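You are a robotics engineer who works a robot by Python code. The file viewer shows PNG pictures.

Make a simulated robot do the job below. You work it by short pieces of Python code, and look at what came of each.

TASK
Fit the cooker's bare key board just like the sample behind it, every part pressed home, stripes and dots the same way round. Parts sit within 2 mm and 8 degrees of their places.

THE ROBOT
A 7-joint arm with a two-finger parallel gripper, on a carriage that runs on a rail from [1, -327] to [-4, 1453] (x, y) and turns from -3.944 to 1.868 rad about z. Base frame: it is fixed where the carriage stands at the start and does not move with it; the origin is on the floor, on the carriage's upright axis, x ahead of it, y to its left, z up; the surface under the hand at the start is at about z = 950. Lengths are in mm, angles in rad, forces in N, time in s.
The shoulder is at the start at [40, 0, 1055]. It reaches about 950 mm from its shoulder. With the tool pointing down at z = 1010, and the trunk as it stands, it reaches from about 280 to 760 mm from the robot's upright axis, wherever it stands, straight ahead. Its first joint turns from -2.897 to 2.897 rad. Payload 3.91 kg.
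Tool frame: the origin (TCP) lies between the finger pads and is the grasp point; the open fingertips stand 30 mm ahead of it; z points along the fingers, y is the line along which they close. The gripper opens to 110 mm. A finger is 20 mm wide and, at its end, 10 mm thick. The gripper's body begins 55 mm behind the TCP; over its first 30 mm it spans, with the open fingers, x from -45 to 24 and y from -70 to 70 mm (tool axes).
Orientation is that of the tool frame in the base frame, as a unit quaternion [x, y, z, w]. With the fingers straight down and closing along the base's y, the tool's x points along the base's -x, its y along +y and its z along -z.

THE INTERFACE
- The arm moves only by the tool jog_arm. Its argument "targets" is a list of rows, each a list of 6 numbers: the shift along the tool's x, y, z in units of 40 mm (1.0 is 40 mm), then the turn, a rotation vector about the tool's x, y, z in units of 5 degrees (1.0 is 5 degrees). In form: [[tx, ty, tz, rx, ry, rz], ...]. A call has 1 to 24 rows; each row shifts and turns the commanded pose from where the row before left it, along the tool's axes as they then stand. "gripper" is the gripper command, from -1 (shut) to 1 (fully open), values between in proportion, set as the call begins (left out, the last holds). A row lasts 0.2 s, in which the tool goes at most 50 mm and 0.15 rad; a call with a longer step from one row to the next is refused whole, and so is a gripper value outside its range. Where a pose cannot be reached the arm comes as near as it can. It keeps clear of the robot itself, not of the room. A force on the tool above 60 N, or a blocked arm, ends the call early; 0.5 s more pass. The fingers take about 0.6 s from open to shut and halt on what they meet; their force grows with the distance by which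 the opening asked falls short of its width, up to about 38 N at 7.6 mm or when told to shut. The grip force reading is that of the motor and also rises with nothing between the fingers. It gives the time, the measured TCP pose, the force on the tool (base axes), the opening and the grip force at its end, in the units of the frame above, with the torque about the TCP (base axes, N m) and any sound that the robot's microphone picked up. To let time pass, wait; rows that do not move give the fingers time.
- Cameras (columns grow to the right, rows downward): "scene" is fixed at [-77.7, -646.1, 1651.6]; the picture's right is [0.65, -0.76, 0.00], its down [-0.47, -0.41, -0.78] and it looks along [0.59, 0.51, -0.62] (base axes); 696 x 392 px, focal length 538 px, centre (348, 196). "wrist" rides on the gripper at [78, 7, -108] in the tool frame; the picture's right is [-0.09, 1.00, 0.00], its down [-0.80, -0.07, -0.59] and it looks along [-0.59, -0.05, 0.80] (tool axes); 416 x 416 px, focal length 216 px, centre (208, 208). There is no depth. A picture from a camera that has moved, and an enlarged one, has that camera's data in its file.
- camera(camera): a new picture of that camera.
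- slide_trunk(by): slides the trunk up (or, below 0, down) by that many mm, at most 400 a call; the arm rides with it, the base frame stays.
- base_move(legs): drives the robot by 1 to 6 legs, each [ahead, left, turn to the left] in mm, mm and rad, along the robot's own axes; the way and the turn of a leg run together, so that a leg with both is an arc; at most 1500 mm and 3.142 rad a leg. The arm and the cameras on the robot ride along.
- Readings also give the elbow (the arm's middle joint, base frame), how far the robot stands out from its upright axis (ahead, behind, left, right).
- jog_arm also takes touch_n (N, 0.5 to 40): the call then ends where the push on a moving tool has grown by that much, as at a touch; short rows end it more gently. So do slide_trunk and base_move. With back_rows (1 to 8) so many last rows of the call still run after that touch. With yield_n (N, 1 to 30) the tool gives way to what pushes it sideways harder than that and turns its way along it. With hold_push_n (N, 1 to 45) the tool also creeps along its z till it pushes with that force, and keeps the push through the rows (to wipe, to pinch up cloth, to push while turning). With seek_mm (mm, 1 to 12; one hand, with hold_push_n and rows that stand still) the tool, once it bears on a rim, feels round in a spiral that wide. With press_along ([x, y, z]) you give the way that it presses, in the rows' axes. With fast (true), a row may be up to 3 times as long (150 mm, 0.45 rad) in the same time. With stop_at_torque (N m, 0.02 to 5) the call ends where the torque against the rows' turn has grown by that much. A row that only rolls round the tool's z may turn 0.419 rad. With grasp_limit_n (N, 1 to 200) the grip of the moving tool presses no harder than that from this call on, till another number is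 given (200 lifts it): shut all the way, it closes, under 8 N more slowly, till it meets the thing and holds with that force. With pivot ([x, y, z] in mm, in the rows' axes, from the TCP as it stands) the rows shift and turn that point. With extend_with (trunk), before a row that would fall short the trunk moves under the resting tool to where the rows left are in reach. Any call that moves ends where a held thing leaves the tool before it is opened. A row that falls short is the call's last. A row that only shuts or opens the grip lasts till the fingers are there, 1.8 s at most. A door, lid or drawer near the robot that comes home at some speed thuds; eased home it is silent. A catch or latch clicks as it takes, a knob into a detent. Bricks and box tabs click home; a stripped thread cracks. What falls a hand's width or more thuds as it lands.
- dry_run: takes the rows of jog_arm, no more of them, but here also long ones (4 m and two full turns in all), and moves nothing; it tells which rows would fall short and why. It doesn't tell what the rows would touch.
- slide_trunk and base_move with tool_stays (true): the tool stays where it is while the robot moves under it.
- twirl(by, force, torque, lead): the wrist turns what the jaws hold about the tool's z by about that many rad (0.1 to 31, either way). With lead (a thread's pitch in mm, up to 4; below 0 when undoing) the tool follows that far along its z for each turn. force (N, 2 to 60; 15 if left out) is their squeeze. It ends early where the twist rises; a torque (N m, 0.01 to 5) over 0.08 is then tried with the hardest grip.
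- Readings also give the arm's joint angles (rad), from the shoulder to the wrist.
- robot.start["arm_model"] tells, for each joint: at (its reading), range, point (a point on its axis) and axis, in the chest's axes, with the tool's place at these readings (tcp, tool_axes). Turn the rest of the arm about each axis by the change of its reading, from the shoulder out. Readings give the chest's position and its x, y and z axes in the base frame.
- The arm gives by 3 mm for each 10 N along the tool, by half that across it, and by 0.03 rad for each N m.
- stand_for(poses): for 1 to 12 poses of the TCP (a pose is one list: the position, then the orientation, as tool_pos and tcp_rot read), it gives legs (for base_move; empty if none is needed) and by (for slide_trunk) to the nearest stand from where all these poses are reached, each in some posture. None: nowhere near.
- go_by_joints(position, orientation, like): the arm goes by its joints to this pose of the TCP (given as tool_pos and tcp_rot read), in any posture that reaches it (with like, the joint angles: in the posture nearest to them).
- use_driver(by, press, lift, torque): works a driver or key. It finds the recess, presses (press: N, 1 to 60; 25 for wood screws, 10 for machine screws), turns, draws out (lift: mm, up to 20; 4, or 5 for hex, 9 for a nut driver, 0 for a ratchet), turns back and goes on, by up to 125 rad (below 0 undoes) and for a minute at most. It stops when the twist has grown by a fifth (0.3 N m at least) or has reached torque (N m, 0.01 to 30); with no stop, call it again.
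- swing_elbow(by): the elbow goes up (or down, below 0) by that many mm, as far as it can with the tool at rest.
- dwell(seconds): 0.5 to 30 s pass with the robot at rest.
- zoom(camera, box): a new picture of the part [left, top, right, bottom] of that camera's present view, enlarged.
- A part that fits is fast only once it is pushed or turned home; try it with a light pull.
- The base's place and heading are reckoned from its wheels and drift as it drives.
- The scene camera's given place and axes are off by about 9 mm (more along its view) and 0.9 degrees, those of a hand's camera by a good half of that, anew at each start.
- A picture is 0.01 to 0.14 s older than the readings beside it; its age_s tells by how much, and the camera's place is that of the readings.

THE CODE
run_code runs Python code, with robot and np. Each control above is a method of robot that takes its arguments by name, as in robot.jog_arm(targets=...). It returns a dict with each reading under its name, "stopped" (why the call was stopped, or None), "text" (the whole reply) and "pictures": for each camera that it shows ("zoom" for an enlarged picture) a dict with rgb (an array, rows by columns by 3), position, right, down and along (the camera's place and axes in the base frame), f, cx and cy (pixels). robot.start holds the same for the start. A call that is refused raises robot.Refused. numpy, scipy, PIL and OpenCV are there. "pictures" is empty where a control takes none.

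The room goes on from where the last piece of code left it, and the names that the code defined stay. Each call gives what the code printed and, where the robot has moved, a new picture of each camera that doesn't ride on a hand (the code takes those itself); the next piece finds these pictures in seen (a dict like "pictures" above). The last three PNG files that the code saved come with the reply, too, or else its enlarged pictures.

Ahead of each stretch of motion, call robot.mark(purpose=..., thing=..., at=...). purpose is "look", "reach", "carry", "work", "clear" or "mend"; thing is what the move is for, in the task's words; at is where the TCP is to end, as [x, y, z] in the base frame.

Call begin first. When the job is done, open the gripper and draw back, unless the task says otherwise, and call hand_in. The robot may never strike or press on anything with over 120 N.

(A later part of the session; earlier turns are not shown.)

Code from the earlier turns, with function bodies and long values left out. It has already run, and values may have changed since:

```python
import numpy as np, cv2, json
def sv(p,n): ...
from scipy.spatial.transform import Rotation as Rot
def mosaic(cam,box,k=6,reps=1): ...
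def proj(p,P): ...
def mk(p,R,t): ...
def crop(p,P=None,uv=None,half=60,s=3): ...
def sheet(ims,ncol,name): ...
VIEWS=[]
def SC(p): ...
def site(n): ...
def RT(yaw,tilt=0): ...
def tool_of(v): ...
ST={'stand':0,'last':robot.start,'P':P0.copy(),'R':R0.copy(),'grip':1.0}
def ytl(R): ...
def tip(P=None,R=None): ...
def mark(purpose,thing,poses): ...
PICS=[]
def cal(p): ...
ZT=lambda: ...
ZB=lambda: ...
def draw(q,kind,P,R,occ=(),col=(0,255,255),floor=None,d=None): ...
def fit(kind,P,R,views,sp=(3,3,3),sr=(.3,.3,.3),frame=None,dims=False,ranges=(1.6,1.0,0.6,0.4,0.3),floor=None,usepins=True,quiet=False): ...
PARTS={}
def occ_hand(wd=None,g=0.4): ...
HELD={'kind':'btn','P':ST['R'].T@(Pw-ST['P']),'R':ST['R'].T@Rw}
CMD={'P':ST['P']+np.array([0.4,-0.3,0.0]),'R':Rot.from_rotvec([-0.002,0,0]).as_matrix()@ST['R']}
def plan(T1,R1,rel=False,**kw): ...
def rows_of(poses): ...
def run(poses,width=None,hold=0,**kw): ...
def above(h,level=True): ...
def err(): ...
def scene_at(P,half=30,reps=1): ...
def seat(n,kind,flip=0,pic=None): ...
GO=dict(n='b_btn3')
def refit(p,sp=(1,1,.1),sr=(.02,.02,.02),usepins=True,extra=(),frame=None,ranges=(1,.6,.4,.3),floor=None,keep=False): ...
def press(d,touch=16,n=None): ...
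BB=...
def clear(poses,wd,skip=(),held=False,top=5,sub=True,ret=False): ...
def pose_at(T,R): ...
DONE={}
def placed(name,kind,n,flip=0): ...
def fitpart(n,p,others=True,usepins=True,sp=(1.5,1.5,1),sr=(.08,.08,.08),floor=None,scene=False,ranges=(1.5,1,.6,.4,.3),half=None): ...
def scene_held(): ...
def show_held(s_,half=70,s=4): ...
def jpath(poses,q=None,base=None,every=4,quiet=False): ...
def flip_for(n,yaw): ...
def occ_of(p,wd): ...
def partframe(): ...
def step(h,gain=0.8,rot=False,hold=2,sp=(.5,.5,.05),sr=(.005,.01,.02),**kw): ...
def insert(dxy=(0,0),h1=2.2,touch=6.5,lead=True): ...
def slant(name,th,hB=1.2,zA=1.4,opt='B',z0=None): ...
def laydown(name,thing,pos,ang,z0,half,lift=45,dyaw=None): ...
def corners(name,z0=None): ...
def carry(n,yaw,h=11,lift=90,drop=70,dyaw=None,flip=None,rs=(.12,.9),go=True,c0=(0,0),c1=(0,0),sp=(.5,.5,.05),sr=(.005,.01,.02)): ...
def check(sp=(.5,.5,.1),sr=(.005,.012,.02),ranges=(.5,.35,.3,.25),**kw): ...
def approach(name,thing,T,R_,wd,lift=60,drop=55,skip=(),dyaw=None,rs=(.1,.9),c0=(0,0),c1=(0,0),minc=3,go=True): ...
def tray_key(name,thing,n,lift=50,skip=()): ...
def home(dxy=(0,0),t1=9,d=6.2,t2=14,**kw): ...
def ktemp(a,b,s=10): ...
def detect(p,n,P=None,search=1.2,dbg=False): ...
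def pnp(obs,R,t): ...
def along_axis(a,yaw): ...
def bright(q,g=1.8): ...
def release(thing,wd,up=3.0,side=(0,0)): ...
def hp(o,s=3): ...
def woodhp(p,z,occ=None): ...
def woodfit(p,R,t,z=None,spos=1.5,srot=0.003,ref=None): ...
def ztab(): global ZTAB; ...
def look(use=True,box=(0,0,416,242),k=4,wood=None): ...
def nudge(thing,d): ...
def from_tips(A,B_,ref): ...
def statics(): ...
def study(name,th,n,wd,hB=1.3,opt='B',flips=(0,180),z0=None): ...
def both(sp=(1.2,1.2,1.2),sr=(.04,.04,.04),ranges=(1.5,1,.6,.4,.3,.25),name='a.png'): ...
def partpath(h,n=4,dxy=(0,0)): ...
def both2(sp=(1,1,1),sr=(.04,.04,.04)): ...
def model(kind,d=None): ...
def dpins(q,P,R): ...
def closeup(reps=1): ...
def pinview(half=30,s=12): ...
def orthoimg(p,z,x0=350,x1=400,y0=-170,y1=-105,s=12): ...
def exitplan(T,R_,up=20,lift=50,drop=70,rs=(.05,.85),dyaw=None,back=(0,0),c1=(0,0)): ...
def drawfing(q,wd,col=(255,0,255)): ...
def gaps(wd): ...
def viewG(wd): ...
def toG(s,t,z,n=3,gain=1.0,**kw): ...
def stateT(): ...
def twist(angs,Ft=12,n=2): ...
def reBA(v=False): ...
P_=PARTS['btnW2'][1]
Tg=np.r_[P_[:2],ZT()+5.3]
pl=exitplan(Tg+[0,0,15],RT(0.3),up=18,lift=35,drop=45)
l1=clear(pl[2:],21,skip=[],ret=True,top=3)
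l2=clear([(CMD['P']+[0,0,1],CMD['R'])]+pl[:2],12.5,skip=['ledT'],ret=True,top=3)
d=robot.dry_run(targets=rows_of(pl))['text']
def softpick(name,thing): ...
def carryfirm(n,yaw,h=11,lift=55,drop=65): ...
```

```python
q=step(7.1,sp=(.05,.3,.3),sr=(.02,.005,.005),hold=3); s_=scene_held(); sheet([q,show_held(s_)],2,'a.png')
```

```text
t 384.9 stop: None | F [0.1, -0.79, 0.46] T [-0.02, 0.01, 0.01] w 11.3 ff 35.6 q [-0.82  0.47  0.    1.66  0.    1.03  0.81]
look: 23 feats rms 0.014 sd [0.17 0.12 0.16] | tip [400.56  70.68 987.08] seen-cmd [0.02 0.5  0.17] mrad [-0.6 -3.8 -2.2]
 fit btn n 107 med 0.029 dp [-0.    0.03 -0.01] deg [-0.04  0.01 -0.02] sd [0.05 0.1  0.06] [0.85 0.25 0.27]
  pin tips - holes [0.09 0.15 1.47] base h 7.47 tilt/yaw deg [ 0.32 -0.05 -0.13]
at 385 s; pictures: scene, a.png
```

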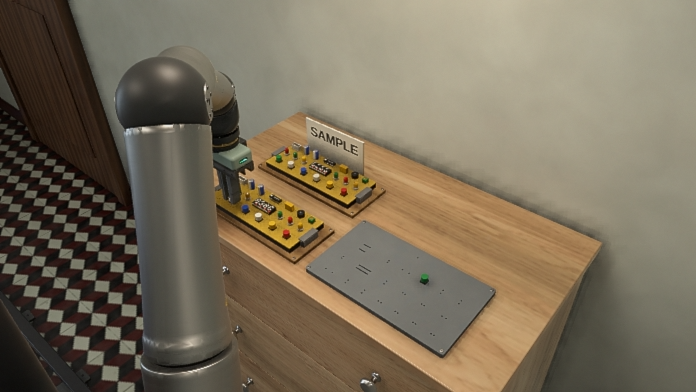

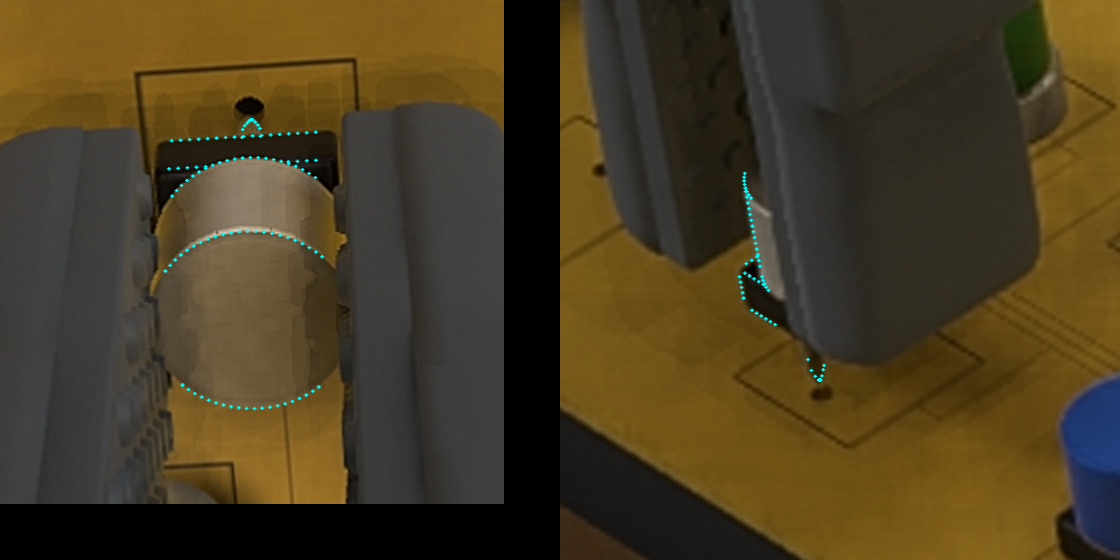

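```python
r=insert(dxy=(0.08,0.05),h1=2.2,touch=9,lead=False)
p=look(use=False); e=err()
if not r['stopped'] and e[2]<-0.9: r=press(e[2]+6+3.4,touch=14)
q=check(sp=(.3,.3,.3),sr=(.01,.01,.01)); s_=scene_held(); sheet([q,show_held(s_)],2,'a.png')
```

```text
t 386.4 stop: None | F [0.3, 0.5, 3.9] T [0.04, 0.01, 0.01] w 11.3 ff 34.6 q [-0.82  0.47  0.    1.66  0.    1.02  0.81]
look: 23 feats rms 0.015 sd [0.16 0.12 0.15] | tip [400.64  70.66 983.39] seen-cmd [0.1  0.49 1.71] mrad [ 0.4 -3.3 -2.1]
  pin tips - holes [ 0.16  0.15 -2.22] base h 3.78 tilt/yaw deg [ 0.37 -0.06 -0.15]
t 388.2 stop: None | F [-1.8, 0.94, 11.0] T [0.02, 0.04, 0.02] w 11.3 ff 35.3 q [-0.82  0.48  0.01  1.66  0.01  1.01  0.81]
   > heard: snap
look: 21 feats rms 0.011 sd [0.17 0.15 0.18] | tip [400.68  70.6  979.7 ] seen-cmd [0.14 0.43 5.2 ] mrad [ 3.8 -2.6 -1.4]
 fit btn n 98 med 0.027 dp [-0.03 -0.02 -0.02] deg [0.03 0.01 0.04] sd [0.26 0.13 0.14] [0.53 0.41 0.51]
  pin tips - holes [ 0.21  0.08 -5.95] base h 0.05 tilt/yaw deg [ 0.51 -0.03 -0.04]
at 388 s; pictures: scene, a.png
```

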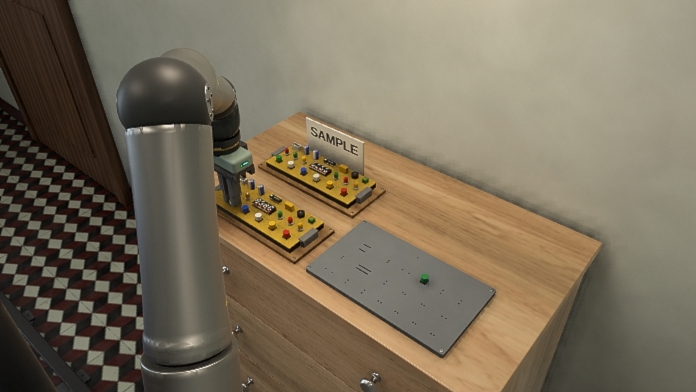

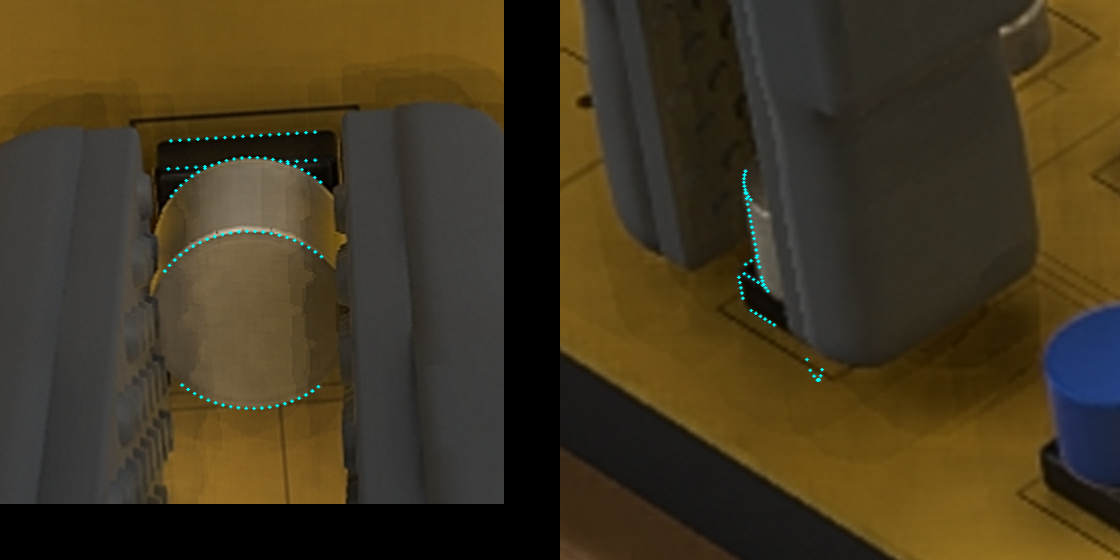

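```python
placed('btnW2','btn','b_btn2',GO['flip'])
release('white key',21,up=5.2)
P_=PARTS['btnG'][1]; Tg=np.r_[P_[:2],ZT()+5.3]
pl=exitplan(Tg+[0,0,15],RT(0.3),up=16,lift=42,drop=48); jpath(pl,quiet=True); l1=clear(pl[1:],21,skip=[],ret=True,top=3); l2=clear([(CMD['P']+[0,0,1],CMD['R'])]+pl[:2],21,skip=['btnW2'],ret=True,top=3); print(l1,l2); d=robot.dry_run(targets=rows_of(pl))['text']; print(d)
if 'every row' in d and l1[0][1][0]>3 and l2[0][1][0]>1:
    mark('reach','green key',pl); r=run(pl,hold=2)
    p=look()
    o=fitpart('btnG',p,usepins=False,sp=(1,1,.3),sr=(.01,.01,.03),floor=ZT()-.1,half=15); sheet(o,2,'a.png')
```

```text
t 389.1 stop: None | F [-0.5, -0.2, 0.7] T [0.0, 0.01, 0.01] w 21.4 ff 0.0 q [-0.82  0.47  0.01  1.67  0.01  1.01  0.81]
   rows 13, least margin 0.59 at j4 row 12, max err 0.0, joint travel 1.0
[(('tips', 'btnG'), (np.float64(7.343729825871462), 11.0)), (('tips', 'btnW2'), (np.float64(18.67526999860849), 0.0)), (('tips', 'btnB'), (np.float64(18.754954589863832), 0.0))] [(('tips', 'board'), (np.float64(6.407292710902027), 0.0)), (('tips', 'btnB'), (np.float64(10.584086916904917), 0.0)), (('tips', 'ledY1'), (np.float64(15.490487448988338), 0.0))]
every row is in reach
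t 392.3 stop: None | F [0.24, -0.07, -0.37] T [0.0, 0.02, -0.01] w 21.4 ff 0.1 q [-0.16  0.28 -0.23  1.98  0.08  0.89 -0.12]
look: 23 feats rms 0.019 sd [0.07 0.05 0.03] | tip [ 484.04 -334.8   980.56] seen-cmd [1.01 0.64 0.18] mrad [-0.5 -5.8  2.4]
 fit btn n 744 med 0.073 dp [-0.01 -0.02 -0.07] deg [-0.15  0.03 -0.38] sd [0.05 0.04 0.08] [0.25 0.28 0.47]
   btnG [ 483.02 -335.46  960.23] axis [-0.01 -0.    1.  ] pinline [-1.   -0.   -0.01]
at 392 s; pictures: scene, a.png
```

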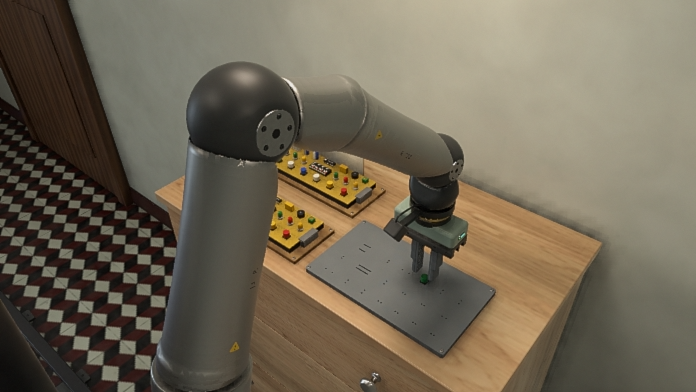

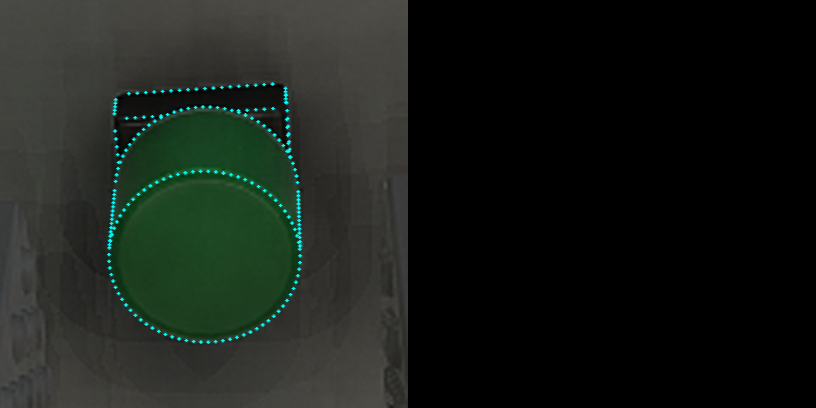

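```python
softpick('btnG','green key')
```

```text
t 393.6 stop: None | F [0.0, -0.04, -0.22] T [-0.02, 0.03, 0.0] w 17.1 ff 0.1 q [-0.15  0.3  -0.23  2.    0.09  0.85 -0.13]
look: 24 feats rms 0.016 sd [0.05 0.04 0.03] | tip [ 482.27 -336.47  965.29] seen-cmd [ 0.16 -0.47  0.06] mrad [-0.8 -5.6  2.4]
  offset [-0.65 -0.98] tip h 5.215044923698883
t 394.1 stop: None | F [0.7, -0.2, 0.4] T [0.0, 0.0, 0.0] w 17.1 ff 0.1 q [-0.16  0.3  -0.22  2.    0.09  0.85 -0.13]
t 395.5 stop: None | F [-0.13, -0.09, -0.15] T [0.0, 0.01, -0.01] w 12.1 ff 5.0 q [-0.16  0.3  -0.22  2.    0.09  0.85 -0.13]
look: 24 feats rms 0.014 sd [0.05 0.04 0.03] | tip [ 482.37 -335.01  965.35] seen-cmd [-0.29  0.3   0.11] mrad [-0.8 -4.7  1.7]
 fit btn n 107 med 0.028 dp [ 0.09  0.45 -0.  ] deg [ 0.08  0.12 -0.08] sd [0.08 0.15 0.05] [0.76 0.51 0.98]
  held [-0.71  0.   35.13] [ 0.   -0.01 -1.  ]
t 396.6 stop: None | F [0.1, 0.0, -0.4] T [0.01, 0.0, 0.0] w 12.1 ff 5.2 q [-0.16  0.28 -0.23  1.99  0.08  0.88 -0.12]
look: 24 feats rms 0.014 sd [0.06 0.05 0.03] | tip [ 482.56 -334.95  976.72] seen-cmd [-0.04  0.3   0.46] mrad [-0.5 -4.3  1.2]
 fit btn n 116 med 0.045 dp [-0.01  0.05 -0.  ] deg [ 0.08 -0.08 -0.06] sd [0.07 0.1  0.05] [0.48 0.42 0.83]
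  held [-0.7   0.05 35.13] [ 0.   -0.01 -1.  ]
at 397 s; pictures: scene, a.png
```

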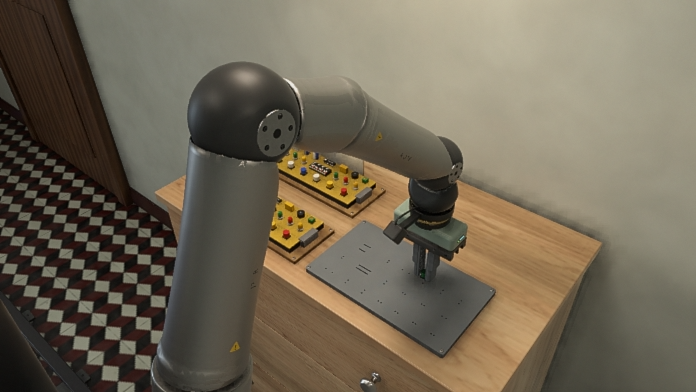

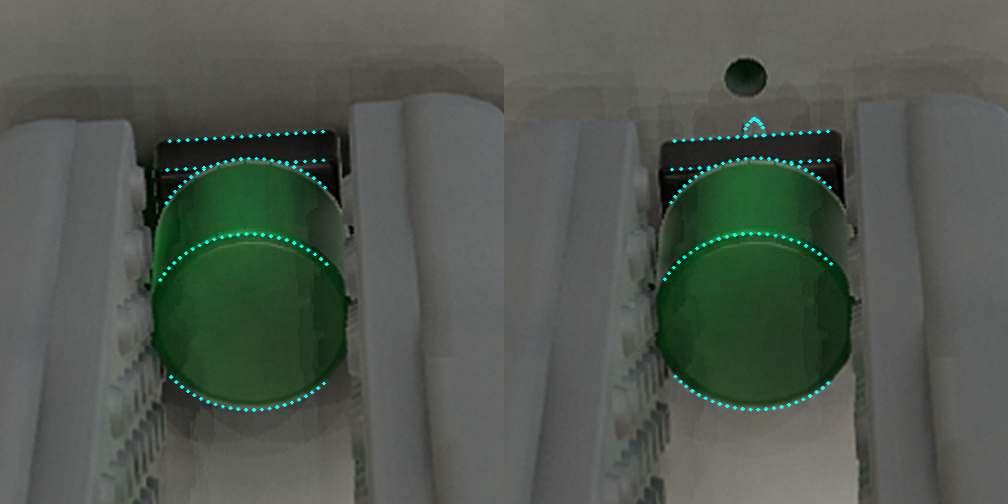

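```python
carryfirm('b_btn1',0,lift=60,drop=65)
```

```text
to [399.97 108.65 990.22] [ 0.5  0.3 -0.4]
  clear: tips-clampL 2.6@0, tips-board 5.0@0, tips-btnW2 12.0@0, tips-ledG 16.0@0 of 1
   rows 13, least margin 0.59 at j4 row 0, max err 0.0, joint travel 1.1
  path: [('part-board', 5.0, 12.0), ('part-btnW2', 13.9, 10.5), ('tips-clampL', 14.0, 12.0), ('tips-btnW2', 15.1, 11.5), ('tips-board', 16.0, 12.0)]
t 399.9 stop: None | F [-0.49, 0.29, -0.03] T [-0.01, -0.01, -0.02] w 11.4 ff 34.4 q [-0.86  0.53  0.02  1.54 -0.01  1.08  0.87]
look: 20 feats rms 0.023 sd [0.17 0.13 0.24] | tip [399.86 108.94 989.82] seen-cmd [-0.11  0.3  -0.4 ] mrad [-0.5  4.  -2.1]
 fit btn n 107 med 0.039 dp [ 0.01  0.13 -0.02] deg [ 0.38 -0.04 -0.05] sd [0.11 0.14 0.15] [0.81 0.55 1.27]
  pin tips - holes [-0.14  0.4   4.58] base h 10.58 tilt/yaw deg [ 0.27  0.27 -0.11]
  held [-0.72  0.13 35.14] [ 0.   -0.01 -1.  ]
at 400 s; pictures: scene, a.png
```

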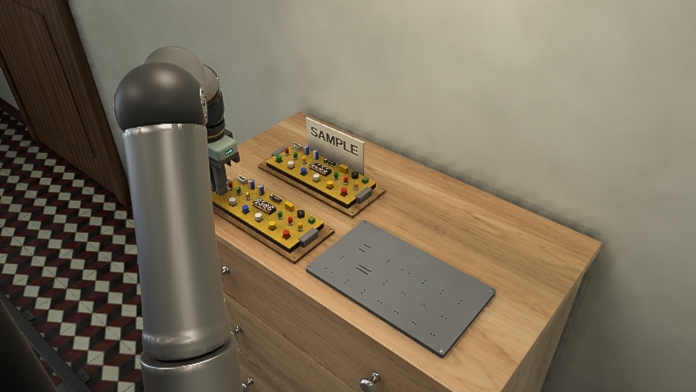

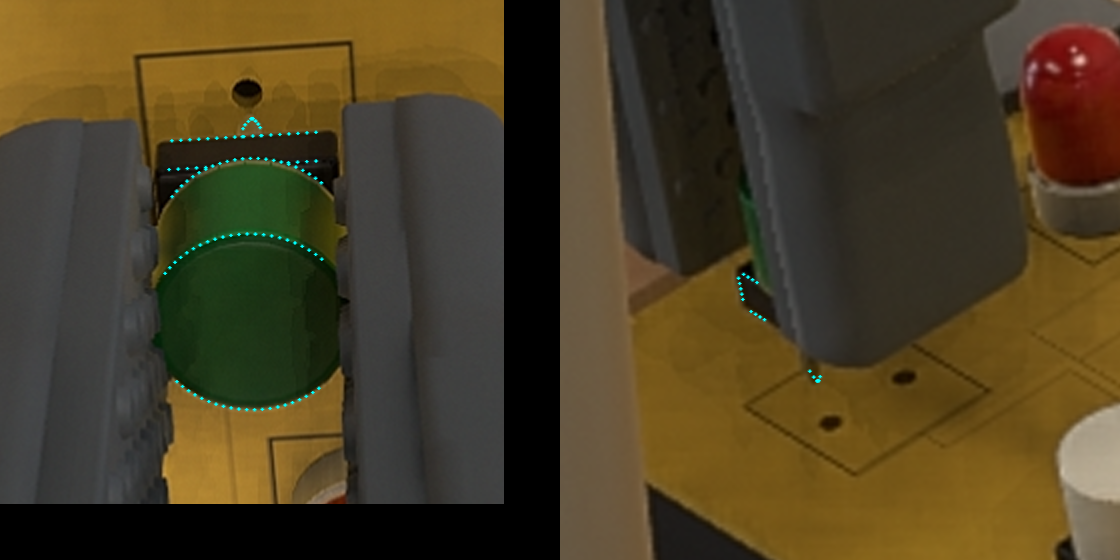

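```python
q=step(7.1,sp=(.05,.3,.3),sr=(.02,.005,.005),hold=3); s_=scene_held(); sheet([q,show_held(s_)],2,'a.png')
```

```text
t 400.8 stop: None | F [-0.04, 0.09, -0.17] T [0.04, -0.03, -0.06] w 11.4 ff 34.5 q [-0.86  0.53  0.02  1.54 -0.01  1.08  0.87]
look: 18 feats rms 0.017 sd [0.2  0.13 0.23] | tip [400.5  108.04 987.03] seen-cmd [ 0.44 -0.34  0.37] mrad [ 0.1  3.1 -1.6]
 fit btn n 108 med 0.045 dp [-0.   -0.01 -0.01] deg [ 0.02 -0.01 -0.01] sd [0.05 0.1  0.06] [0.84 0.26 0.27]
  pin tips - holes [ 0.51 -0.5   1.79] base h 7.79 tilt/yaw deg [ 0.31  0.26 -0.09]
at 401 s; pictures: scene, a.png
```

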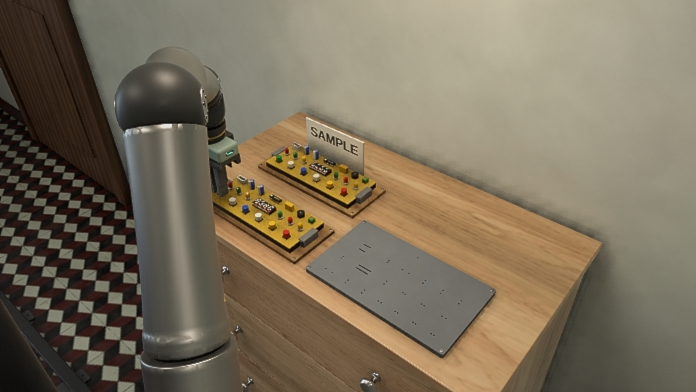

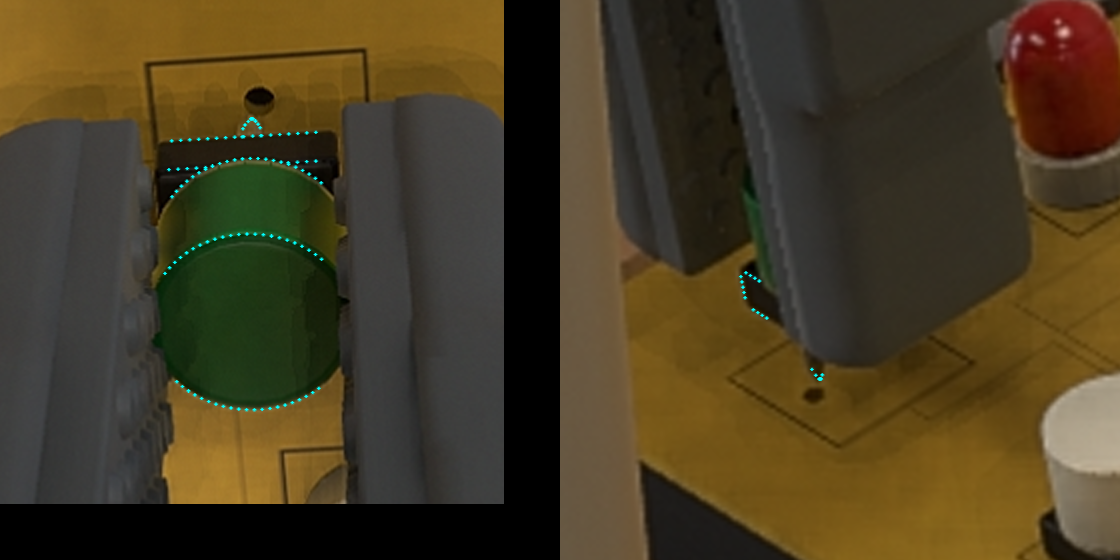

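```python
q=step(6.7,gain=0.65,sp=(.05,.3,.3),sr=(.02,.005,.005),hold=2); s_=scene_held(); sheet([q,show_held(s_)],2,'a.png')
```

```text
t 401.5 stop: None | F [-0.07, 0.19, 0.37] T [-0.03, 0.03, 0.01] w 11.4 ff 34.8 q [-0.86  0.53  0.02  1.54 -0.01  1.07  0.87]
look: 19 feats rms 0.014 sd [0.18 0.13 0.23] | tip [400.12 108.71 985.86] seen-cmd [0.31 0.07 0.22] mrad [ 0.7  2.  -0.9]
 fit btn n 108 med 0.042 dp [-0.  0. -0.] deg [ 0.03 -0.   -0.02] sd [0.05 0.1  0.06] [0.84 0.26 0.27]
  pin tips - holes [0.14 0.18 0.62] base h 6.62 tilt/yaw deg [ 0.35  0.24 -0.05]
at 402 s; pictures: scene, a.png
```

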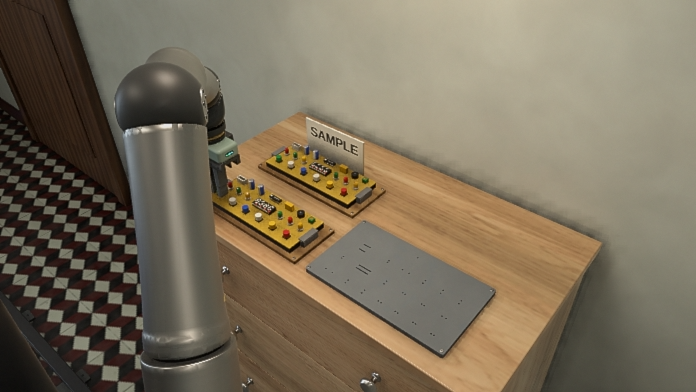

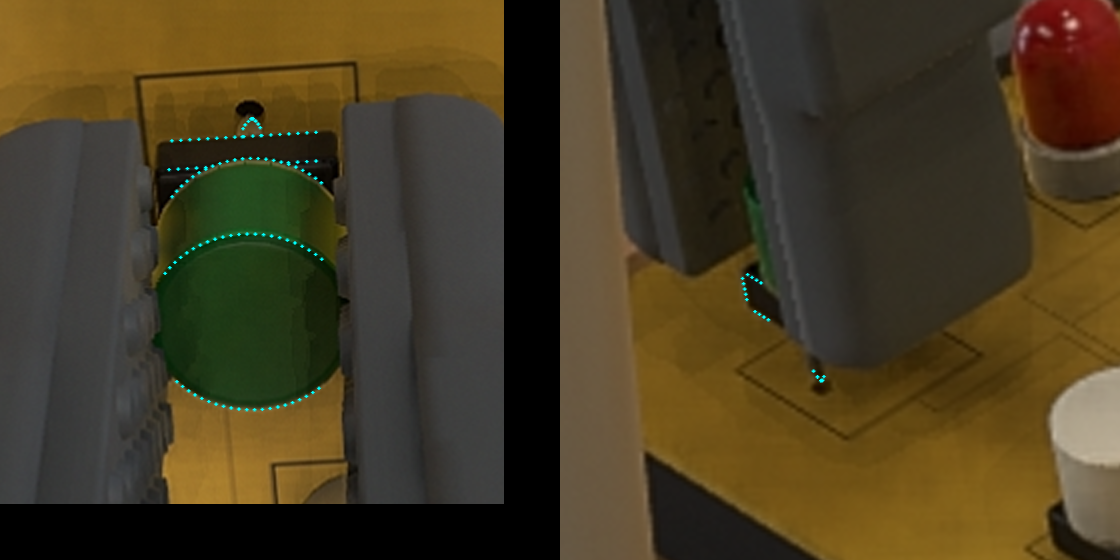

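```python
r=insert(dxy=(0.12,0.12),h1=2.2,touch=9,lead=False)
p=look(use=False); e=err()
if not r['stopped'] and e[2]<-0.9: r=press(e[2]+6+3.4,touch=14)
q=check(sp=(.3,.3,.3),sr=(.01,.01,.01)); s_=scene_held(); sheet([q,show_held(s_)],2,'a.png')
```

```text
t 402.8 stop: None | F [0.5, 0.6, 5.2] T [-0.02, -0.03, -0.05] w 11.4 ff 34.3 q [-0.86  0.54  0.02  1.55 -0.01  1.07  0.87]
look: 18 feats rms 0.015 sd [0.19 0.13 0.23] | tip [400.3  108.7  982.91] seen-cmd [0.43 0.11 1.65] mrad [ 1.   1.3 -0.8]
  pin tips - holes [ 0.31  0.19 -2.33] base h 3.67 tilt/yaw deg [ 0.37  0.22 -0.06]
t 404.6 stop: None | F [1.34, 1.12, 10.66] T [0.06, -0.12, 0.02] w 11.4 ff 33.8 q [-0.86  0.54  0.02  1.56 -0.01  1.05  0.87]
   > heard: snap
look: 15 feats rms 0.021 sd [0.26 0.16 0.24] | tip [400.34 108.65 979.13] seen-cmd [0.48 0.06 4.94] mrad [ 5.1 -3.8 -0.7]
 fit btn n 74 med 0.053 dp [-0.04 -0.04 -0.03] deg [-0.01 -0.   -0.03] sd [0.26 0.13 0.16] [0.56 0.48 0.53]
  pin tips - holes [ 0.43  0.13 -6.15] base h -0.15 tilt/yaw deg [ 0.63 -0.07 -0.09]
at 405 s; pictures: scene, a.png
```

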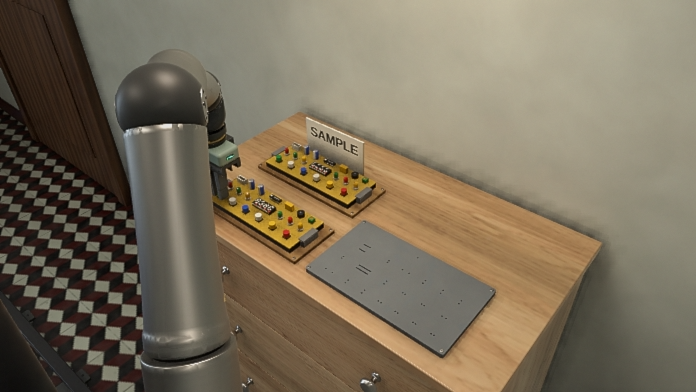

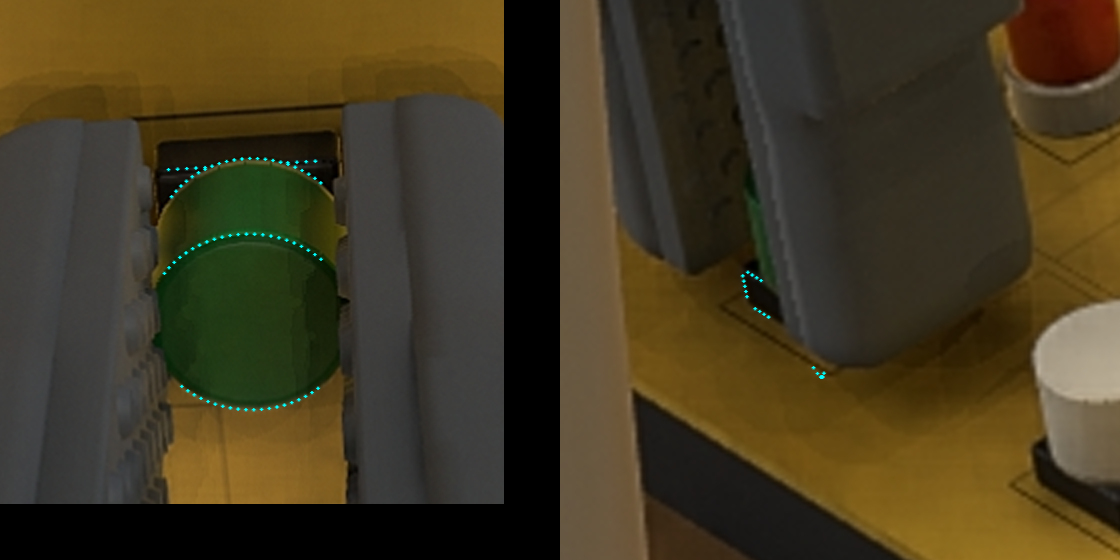

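```python
placed('btnG','btn','b_btn1',GO['flip'])
release('green key',19,up=5.0)
pl=exitplan(np.array([362,150,ZB()+125]),RT(0.3),up=16,lift=40,drop=-30); jpath(pl,quiet=True); clear(pl[1:],60,skip=[],top=3); d=robot.dry_run(targets=rows_of(pl))['text']; print(d)
if 'every row' in d:
    mark('clear','key board',pl); r=run(pl[:2])
    if not r['stopped']: r=run(pl[2:],width=110,hold=2)
    SF=SC(mosaic('scene',[190,130,395,270],reps=3))
    sv(SF,'a.png'); print(SF['rgb'].shape)
```

```text
t 405.4 stop: None | F [0.1, -0.9, 0.6] T [0.0, -0.01, 0.0] w 19.3 ff 0.1 q [-0.86  0.54  0.02  1.55 -0.01  1.06  0.87]
   rows 6, least margin 0.65 at j6 row 5, max err 0.0, joint travel 0.3
  clear: tips-btnW2 22.1@0, tips-ledG 25.6@0, tips-ledY1 25.9@0 of 5
every row is in reach
t 406.3 stop: None | F [-0.4, 0.5, -0.4] T [0.03, -0.02, 0.02] w 19.3 ff 0.1 q [-0.86  0.51  0.02  1.51 -0.01  1.13  0.87]
t 407.6 stop: None | F [0.07, -0.1, 0.45] T [-0.01, -0.03, 0.0] w 110.3 ff 0.1 q [-0.94  0.48  0.04  1.31 -0.02  1.35  0.98]
(840, 1230, 3)
at 408 s; pictures: scene, a.png
```

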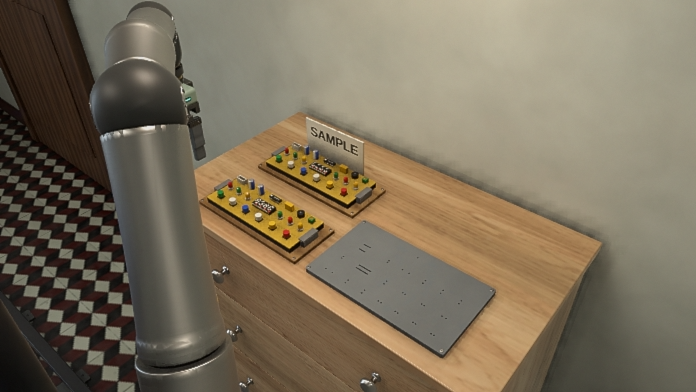

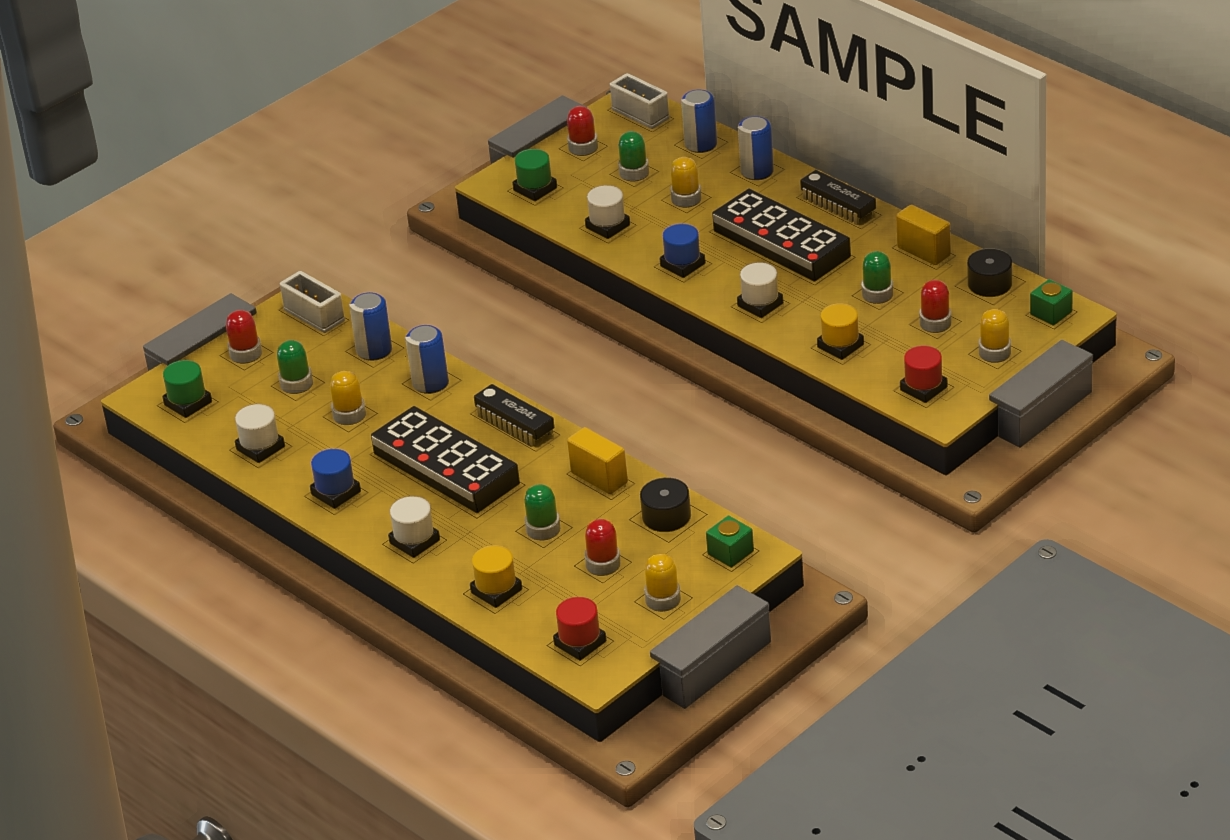

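```python
p=look(use=False,k=6)
# offset of the sample board, from its own parts
kinds={n:PARTS[n][0] for n in DONE}
def fitat(kind,P,R,sp,ranges,quiet=True): return fit(kind,P,R,[(SF,()),(p,occ_hand())],sp=sp,sr=(.05,.05,.08 if kind not in('led','buzz') else .001),usepins=False,ranges=ranges,floor=ZB()-1,quiet=quiet)
print('part     site      dx    dy    dz  tiltx tilty yaw')
RES={}
for n,s in sorted(DONE.items(),key=lambda kv:kv[1]):
    k,P0_,R0_=kinds[n],site(s),PARTS[n][2]
    P2,R2,_=fitat(k,P0_,R0_,(1,1,1.5),(1.5,1,.6,.4,.3)); RES[n]=(P2,R2)
    print('%-7s %-8s'%(n,s),np.round(P2-P0_,2),np.round(np.degrees(Rot.from_matrix(R2@R0_.T).as_rotvec()),1))
q=crop(p,site('b_dispS')+[70,20,0],half=520,s=1)
for n,(P2,R2) in RES.items(): draw(q,kinds[n],P2,R2,occ_hand(),floor=ZB()-1)
sv(q,'a.png')
```

```text
look: 25 feats rms 0.014 sd [0.26 0.1  0.16] | tip [ 362.79  150.16 1098.55] seen-cmd [ 0.79  0.16 -0.54] mrad [-1.8  2.3 -0.6]
part     site      dx    dy    dz  tiltx tilty yaw
btnG    b_btn1   [ 0.4  -0.01 -0.03] [-0.2 -1.  -1.4]
btnW2   b_btn2   [0.18 0.03 0.15] [-0.2 -0.9 -0.3]
btnB    b_btn3   [ 0.25 -0.08  0.44] [-0.2 -0.9 -0.7]
btnW1   b_btn4   [ 0.28 -0.05  0.21] [-0.7 -0.6 -0.7]
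btnY    b_btn5   [ 0.5  -0.06  0.08] [-0.4 -0.5  0.3]
btnR    b_btn6   [ 0.1  -0.07  0.11] [-0.2 -0.6  0.6]
buzz    b_buzz   [-0.02  0.62  0.39] [-0.2  0.5 -0. ]
capT    b_cap1   [-0.4   0.01  0.54] [1.  0.9 0.1]
capL    b_cap2   [-0.54  0.06  0.33] [ 0.1  0.4 -0.6]
conn    b_conn   [-0.24 -0.37  0.45] [-0.5  0.  -0.3]
disp    b_dispS  [0.01 0.32 0.14] [-0.3  0.   0.4]
film    b_film   [-0.18  0.32  0.15] [-0.6  0.1 -0.1]
ic      b_icS    [-0.08 -0.18 -0.81] [0.7 1.3 1.2]
ledR2   b_led1   [-0.02  0.27 -0.06] [-0.9  0.3  0. ]
ledG    b_led2   [-0.03  0.54 -0.14] [-0.4 -0.   0. ]
ledY1   b_led3   [-0.03  0.45 -0.07] [-0.2  0.5 -0. ]
ledT    b_led4   [ 0.02  0.31 -0.12] [ 0.  -0.3  0. ]
ledR1   b_led5   [-0.01  0.04 -0.01] [ 1.6  0.5 -0. ]
ledY2   b_led6   [ 0.    0.32 -0.07] [ 1.5 -0.1 -0. ]
trim    b_trim   [ 0.   -0.02  0.1 ] [ 0.2 -0.   0.1]
at 408 s; pictures: a.png
```

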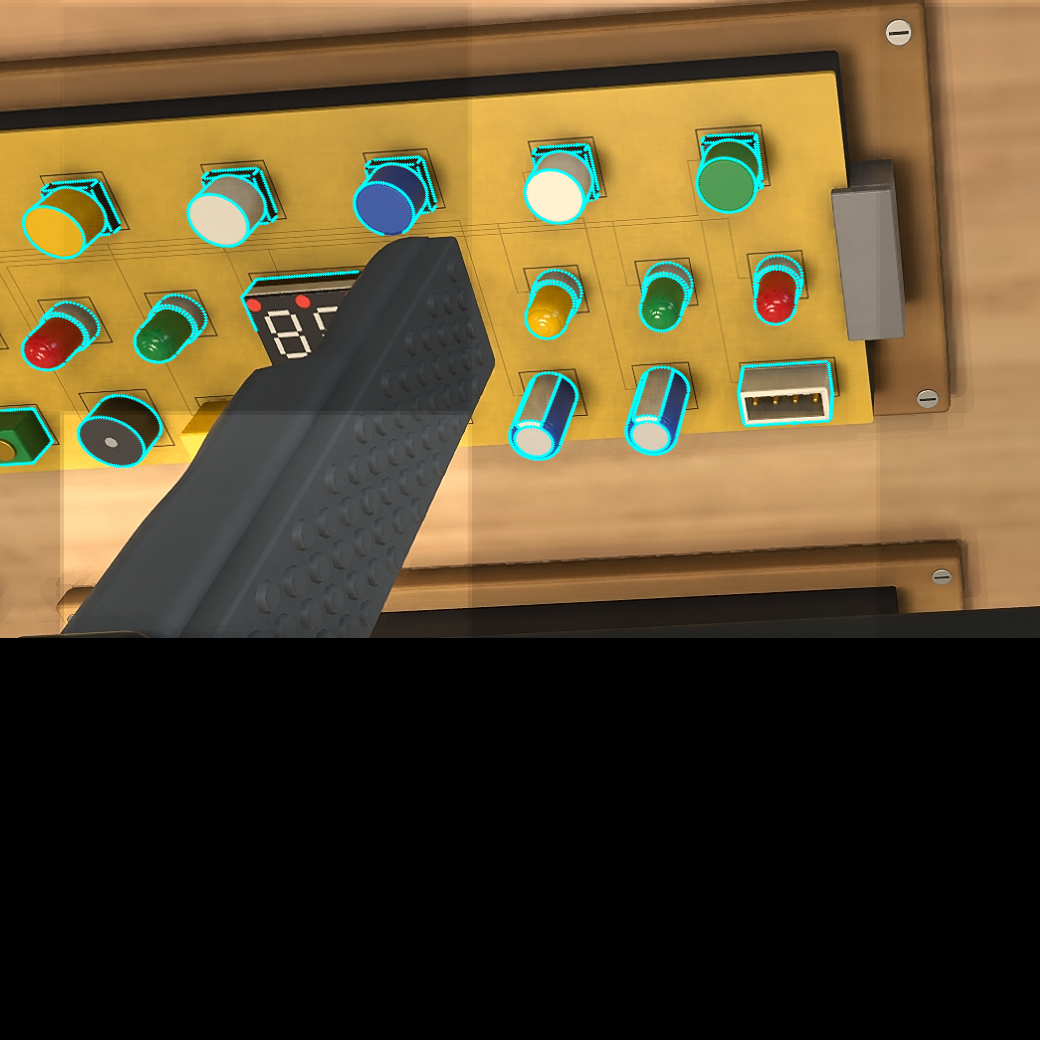

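```python
V=[cal(x) for x in PICS]
print([v['position'].round() for v in V])
def handocc(v_):
    Pt,Rt=tool_of(v_); sP,sR,sl=ST['P'],ST['R'],ST['last']; ST['P'],ST['R']=Pt,Rt; ST['last']=dict(sl,gripper_width=11.4)
    try: return occ_hand()
    finally: ST['P'],ST['R'],ST['last']=sP,sR,sl
near=[(cal(x),handocc(x['view'])) for x in PICS if 50<x['view']['t'][1]<130 and x['view']['t'][2]<1150]
near=[near[0],near[-1]]; print(len(near),[v[0]['position'].round() for v in near])
ims=[]
for n in ('btnB','btnW1','btnW2','capT','capL','conn','buzz','ic'):
    k,s=kinds[n],DONE[n]; P0_,R0_=site(s),PARTS[n][2]
    for vs in ([(SF,()),(p,occ_hand())]+near,):
        P2,R2,_=fit(k,P0_,R0_,vs,sp=(1,1,1.5),sr=(.05,.05,.05),usepins=False,ranges=(1,.6,.4,.3),floor=ZB()-1,quiet=True); print(n,np.round(P2-P0_,2),np.round(np.degrees(Rot.from_matrix(R2@R0_.T).as_rotvec()),1))
# the sample: same scene-only fit, height fixed, tells the model's bias along the view
off=None
for n in sorted(DONE,key=lambda n:DONE[n]):
    k,s=kinds[n],DONE[n]; P0_,R0_=site(s),PARTS[n][2]
    a_,_,_=fit(k,P0_,R0_,[(SF,())],sp=(2,2,.01),sr=(.001,.001,.001),usepins=False,ranges=(1,.6,.4,.3),floor=ZB()-1,quiet=True)
    b_,_,_=fit(k,P0_+[165,0.1,0],R0_,[(SF,())],sp=(2,2,.01),sr=(.001,.001,.001),usepins=False,ranges=(1.5,1,.6,.4,.3),floor=ZB()-1,quiet=True)
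    print('%-7s mine'%n,np.round((a_-P0_)[:2],2),'sample',np.round((b_-P0_)[:2]-[165,0],2))
sheet([crop(SF,site(DONE[n])+o_+[0,0,6],half=46,s=5) for o_ in([0,0,0],[165,0,0]) for n in('btnB','capT','conn','buzz')],4,'a.png')
```

```text
[array([ 319.,   78., 1132.]), array([ 319.,   78., 1128.]), array([ 400., -328., 1127.]), array([ 398., -329., 1112.]), array([ 398., -328., 1112.]), array([ 398., -328., 1124.]), array([ 318.,  117., 1138.]), array([ 319.,  116., 1135.]), array([ 318.,  117., 1134.]), array([ 318.,  117., 1131.]), array([ 318.,  116., 1127.]), array([ 280.,  158., 1246.])]
2 [array([ 319.,   78., 1132.]), array([ 318.,  116., 1127.])]
btnB [ 0.31 -0.1   0.46] [-0.3 -1.2 -0.2]
btnW1 [ 0.29 -0.1   0.23] [-0.9 -0.8 -0.1]
btnW2 [0.19 0.01 0.15] [-0.2 -1.1 -0.1]
capT [-0.4   0.01  0.54] [1.  0.9 0.1]
capL [-0.54  0.06  0.33] [ 0.1  0.4 -0.6]
conn [-0.19 -0.29  0.38] [-0.6  0.1 -0.4]
buzz [-0.02  0.62  0.39] [-0.2  0.5 -1.6]
ic [-0.09 -0.17 -0.8 ] [0.7 1.3 1.2]
btnG    mine [0.14 0.01] sample [0.08 0.85]
btnW2   mine [0.16 0.25] sample [0.3  0.96]
btnB    mine [0.36 0.41] sample [-0.    0.56]
btnW1   mine [0.38 0.28] sample [0.36 0.95]
btnY    mine [0.46 0.07] sample [0.21 0.76]
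btnR    mine [-0.01  0.04] sample [0.01 0.61]
buzz    mine [0.29 0.95] sample [0.27 0.81]
capT    mine [0.11 0.3 ] sample [0.04 0.84]
capL    mine [-0.24  0.33] sample [0.09 0.87]
conn    mine [0.12 0.19] sample [0.33 1.21]
disp    mine [0.14 0.45] sample [0.14 0.71]
film    mine [-0.05  0.53] sample [0.31 0.72]
ic      mine [-0.52 -1.15] sample [-1.05 -0.31]
ledR2   mine [-0.02  0.31] sample [-0.   0.6]
ledG    mine [-0.12  0.44] sample [-0.07  0.51]
ledY1   mine [0.05 0.45] sample [0.11 0.67]
ledT    mine [-0.09  0.21] sample [0.05 0.59]
ledR1   mine [ 0.11 -0.17] sample [0.02 0.58]
ledY2   mine [0.03 0.15] sample [0.07 0.62]
trim    mine [0.1  0.05] sample [0.24 0.69]
at 408 s; pictures: a.png
```

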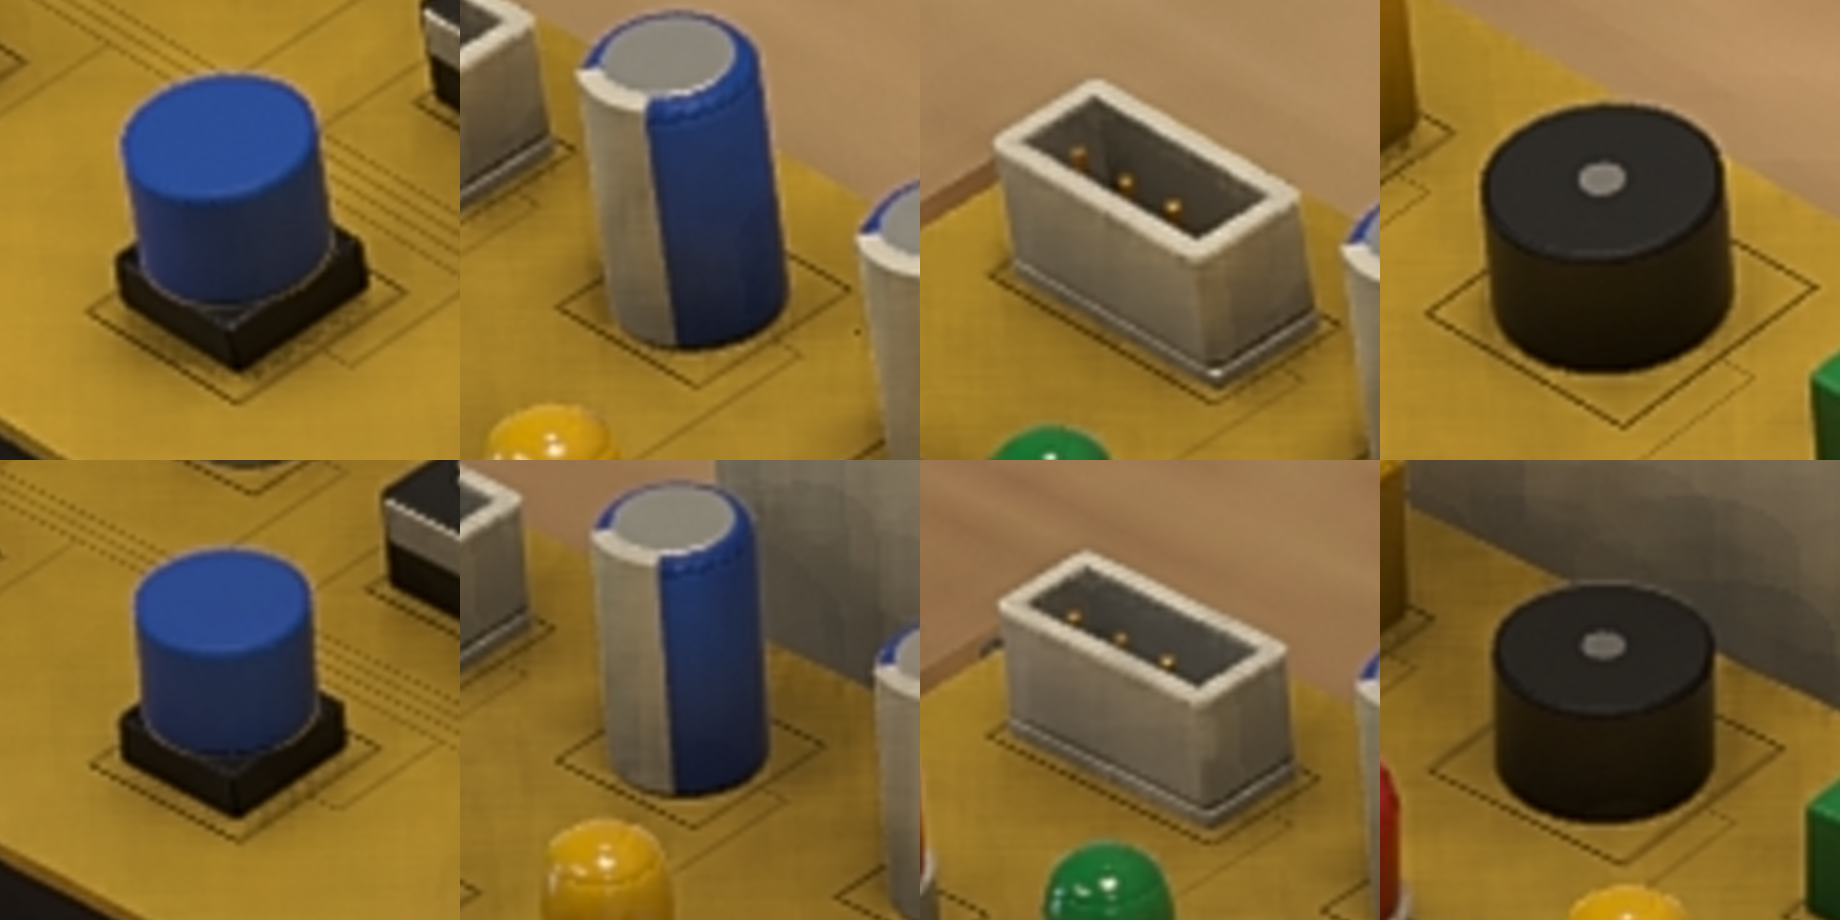

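```python
def zoomwrist(P,half=22,reps=3):
    v=VIEWS[-1]; c=proj(mk(dict(f=216.04,cx=208,cy=208),v['R'],v['t']),P); return mk(mosaic('wrist',[c[0]-34,c[1]-34,c[0]+34,c[1]+34],reps=reps),v['R'],v['t'])
ims=[]
for n in ('btnG','btnW2','btnB','btnW1','btnY','btnR','capT','capL'):
    k,s=kinds[n],DONE[n]; P0_,R0_=site(s),PARTS[n][2]
    zw=zoomwrist(P0_+[0,0,6]); zs=scene_at(P0_+[0,0,6],reps=4)
    out=[]
    for vs in ([(zs,()),(zw,occ_hand())],[(zs,()),(near[0][0],())] if n=='btnB' else None):
        if vs is None: continue
        P2,R2,_=fit(k,P0_,R0_,vs,sp=(1,1,1.5),sr=(.05,.05,.05),usepins=False,ranges=(1,.6,.4,.3,.25),floor=ZB()-1,quiet=True); print(n,np.round(P2-P0_,2),'top',np.round((P2+R2[:,2]*BB[k][2]-P0_-[0,0,BB[k][2]]),2))
    if n in('btnW2','btnB'):
        Pf=np.r_[P2[:2],ZB()]
        ims+=[draw(crop(zs,P0_+[0,0,5],half=42,s=7),k,P2,R2,floor=ZB()-1),draw(crop(zw,P0_+[0,0,5],half=59,s=5),k,P2,R2,floor=ZB()-1),draw(crop(near[0][0] if n=='btnB' else near[1][0],P0_+[0,0,5],half=74,s=4),k,P2,R2,floor=ZB()-1)]
sheet(ims,3,'a.png')
```

```text
btnG [ 0.41  0.05 -0.01] top [ 0.16  0.03 -0.02]
btnW2 [0.21 0.04 0.13] top [-0.03  0.08  0.13]
btnB [ 0.27 -0.08  0.43] top [ 0.06 -0.04  0.42]
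btnB [ 0.38 -0.04  0.45] top [-0.   -0.03  0.45]
btnW1 [ 0.29 -0.05  0.23] top [0.12 0.14 0.22]
btnY [ 0.5  -0.06  0.09] top [0.35 0.03 0.08]
btnR [ 0.1  -0.09  0.11] top [-0.04 -0.03  0.11]
capT [-0.39  0.    0.52] top [-0.05 -0.34  0.52]
capL [-0.53  0.06  0.34] top [-0.4   0.    0.33]
at 408 s; pictures: a.png
```

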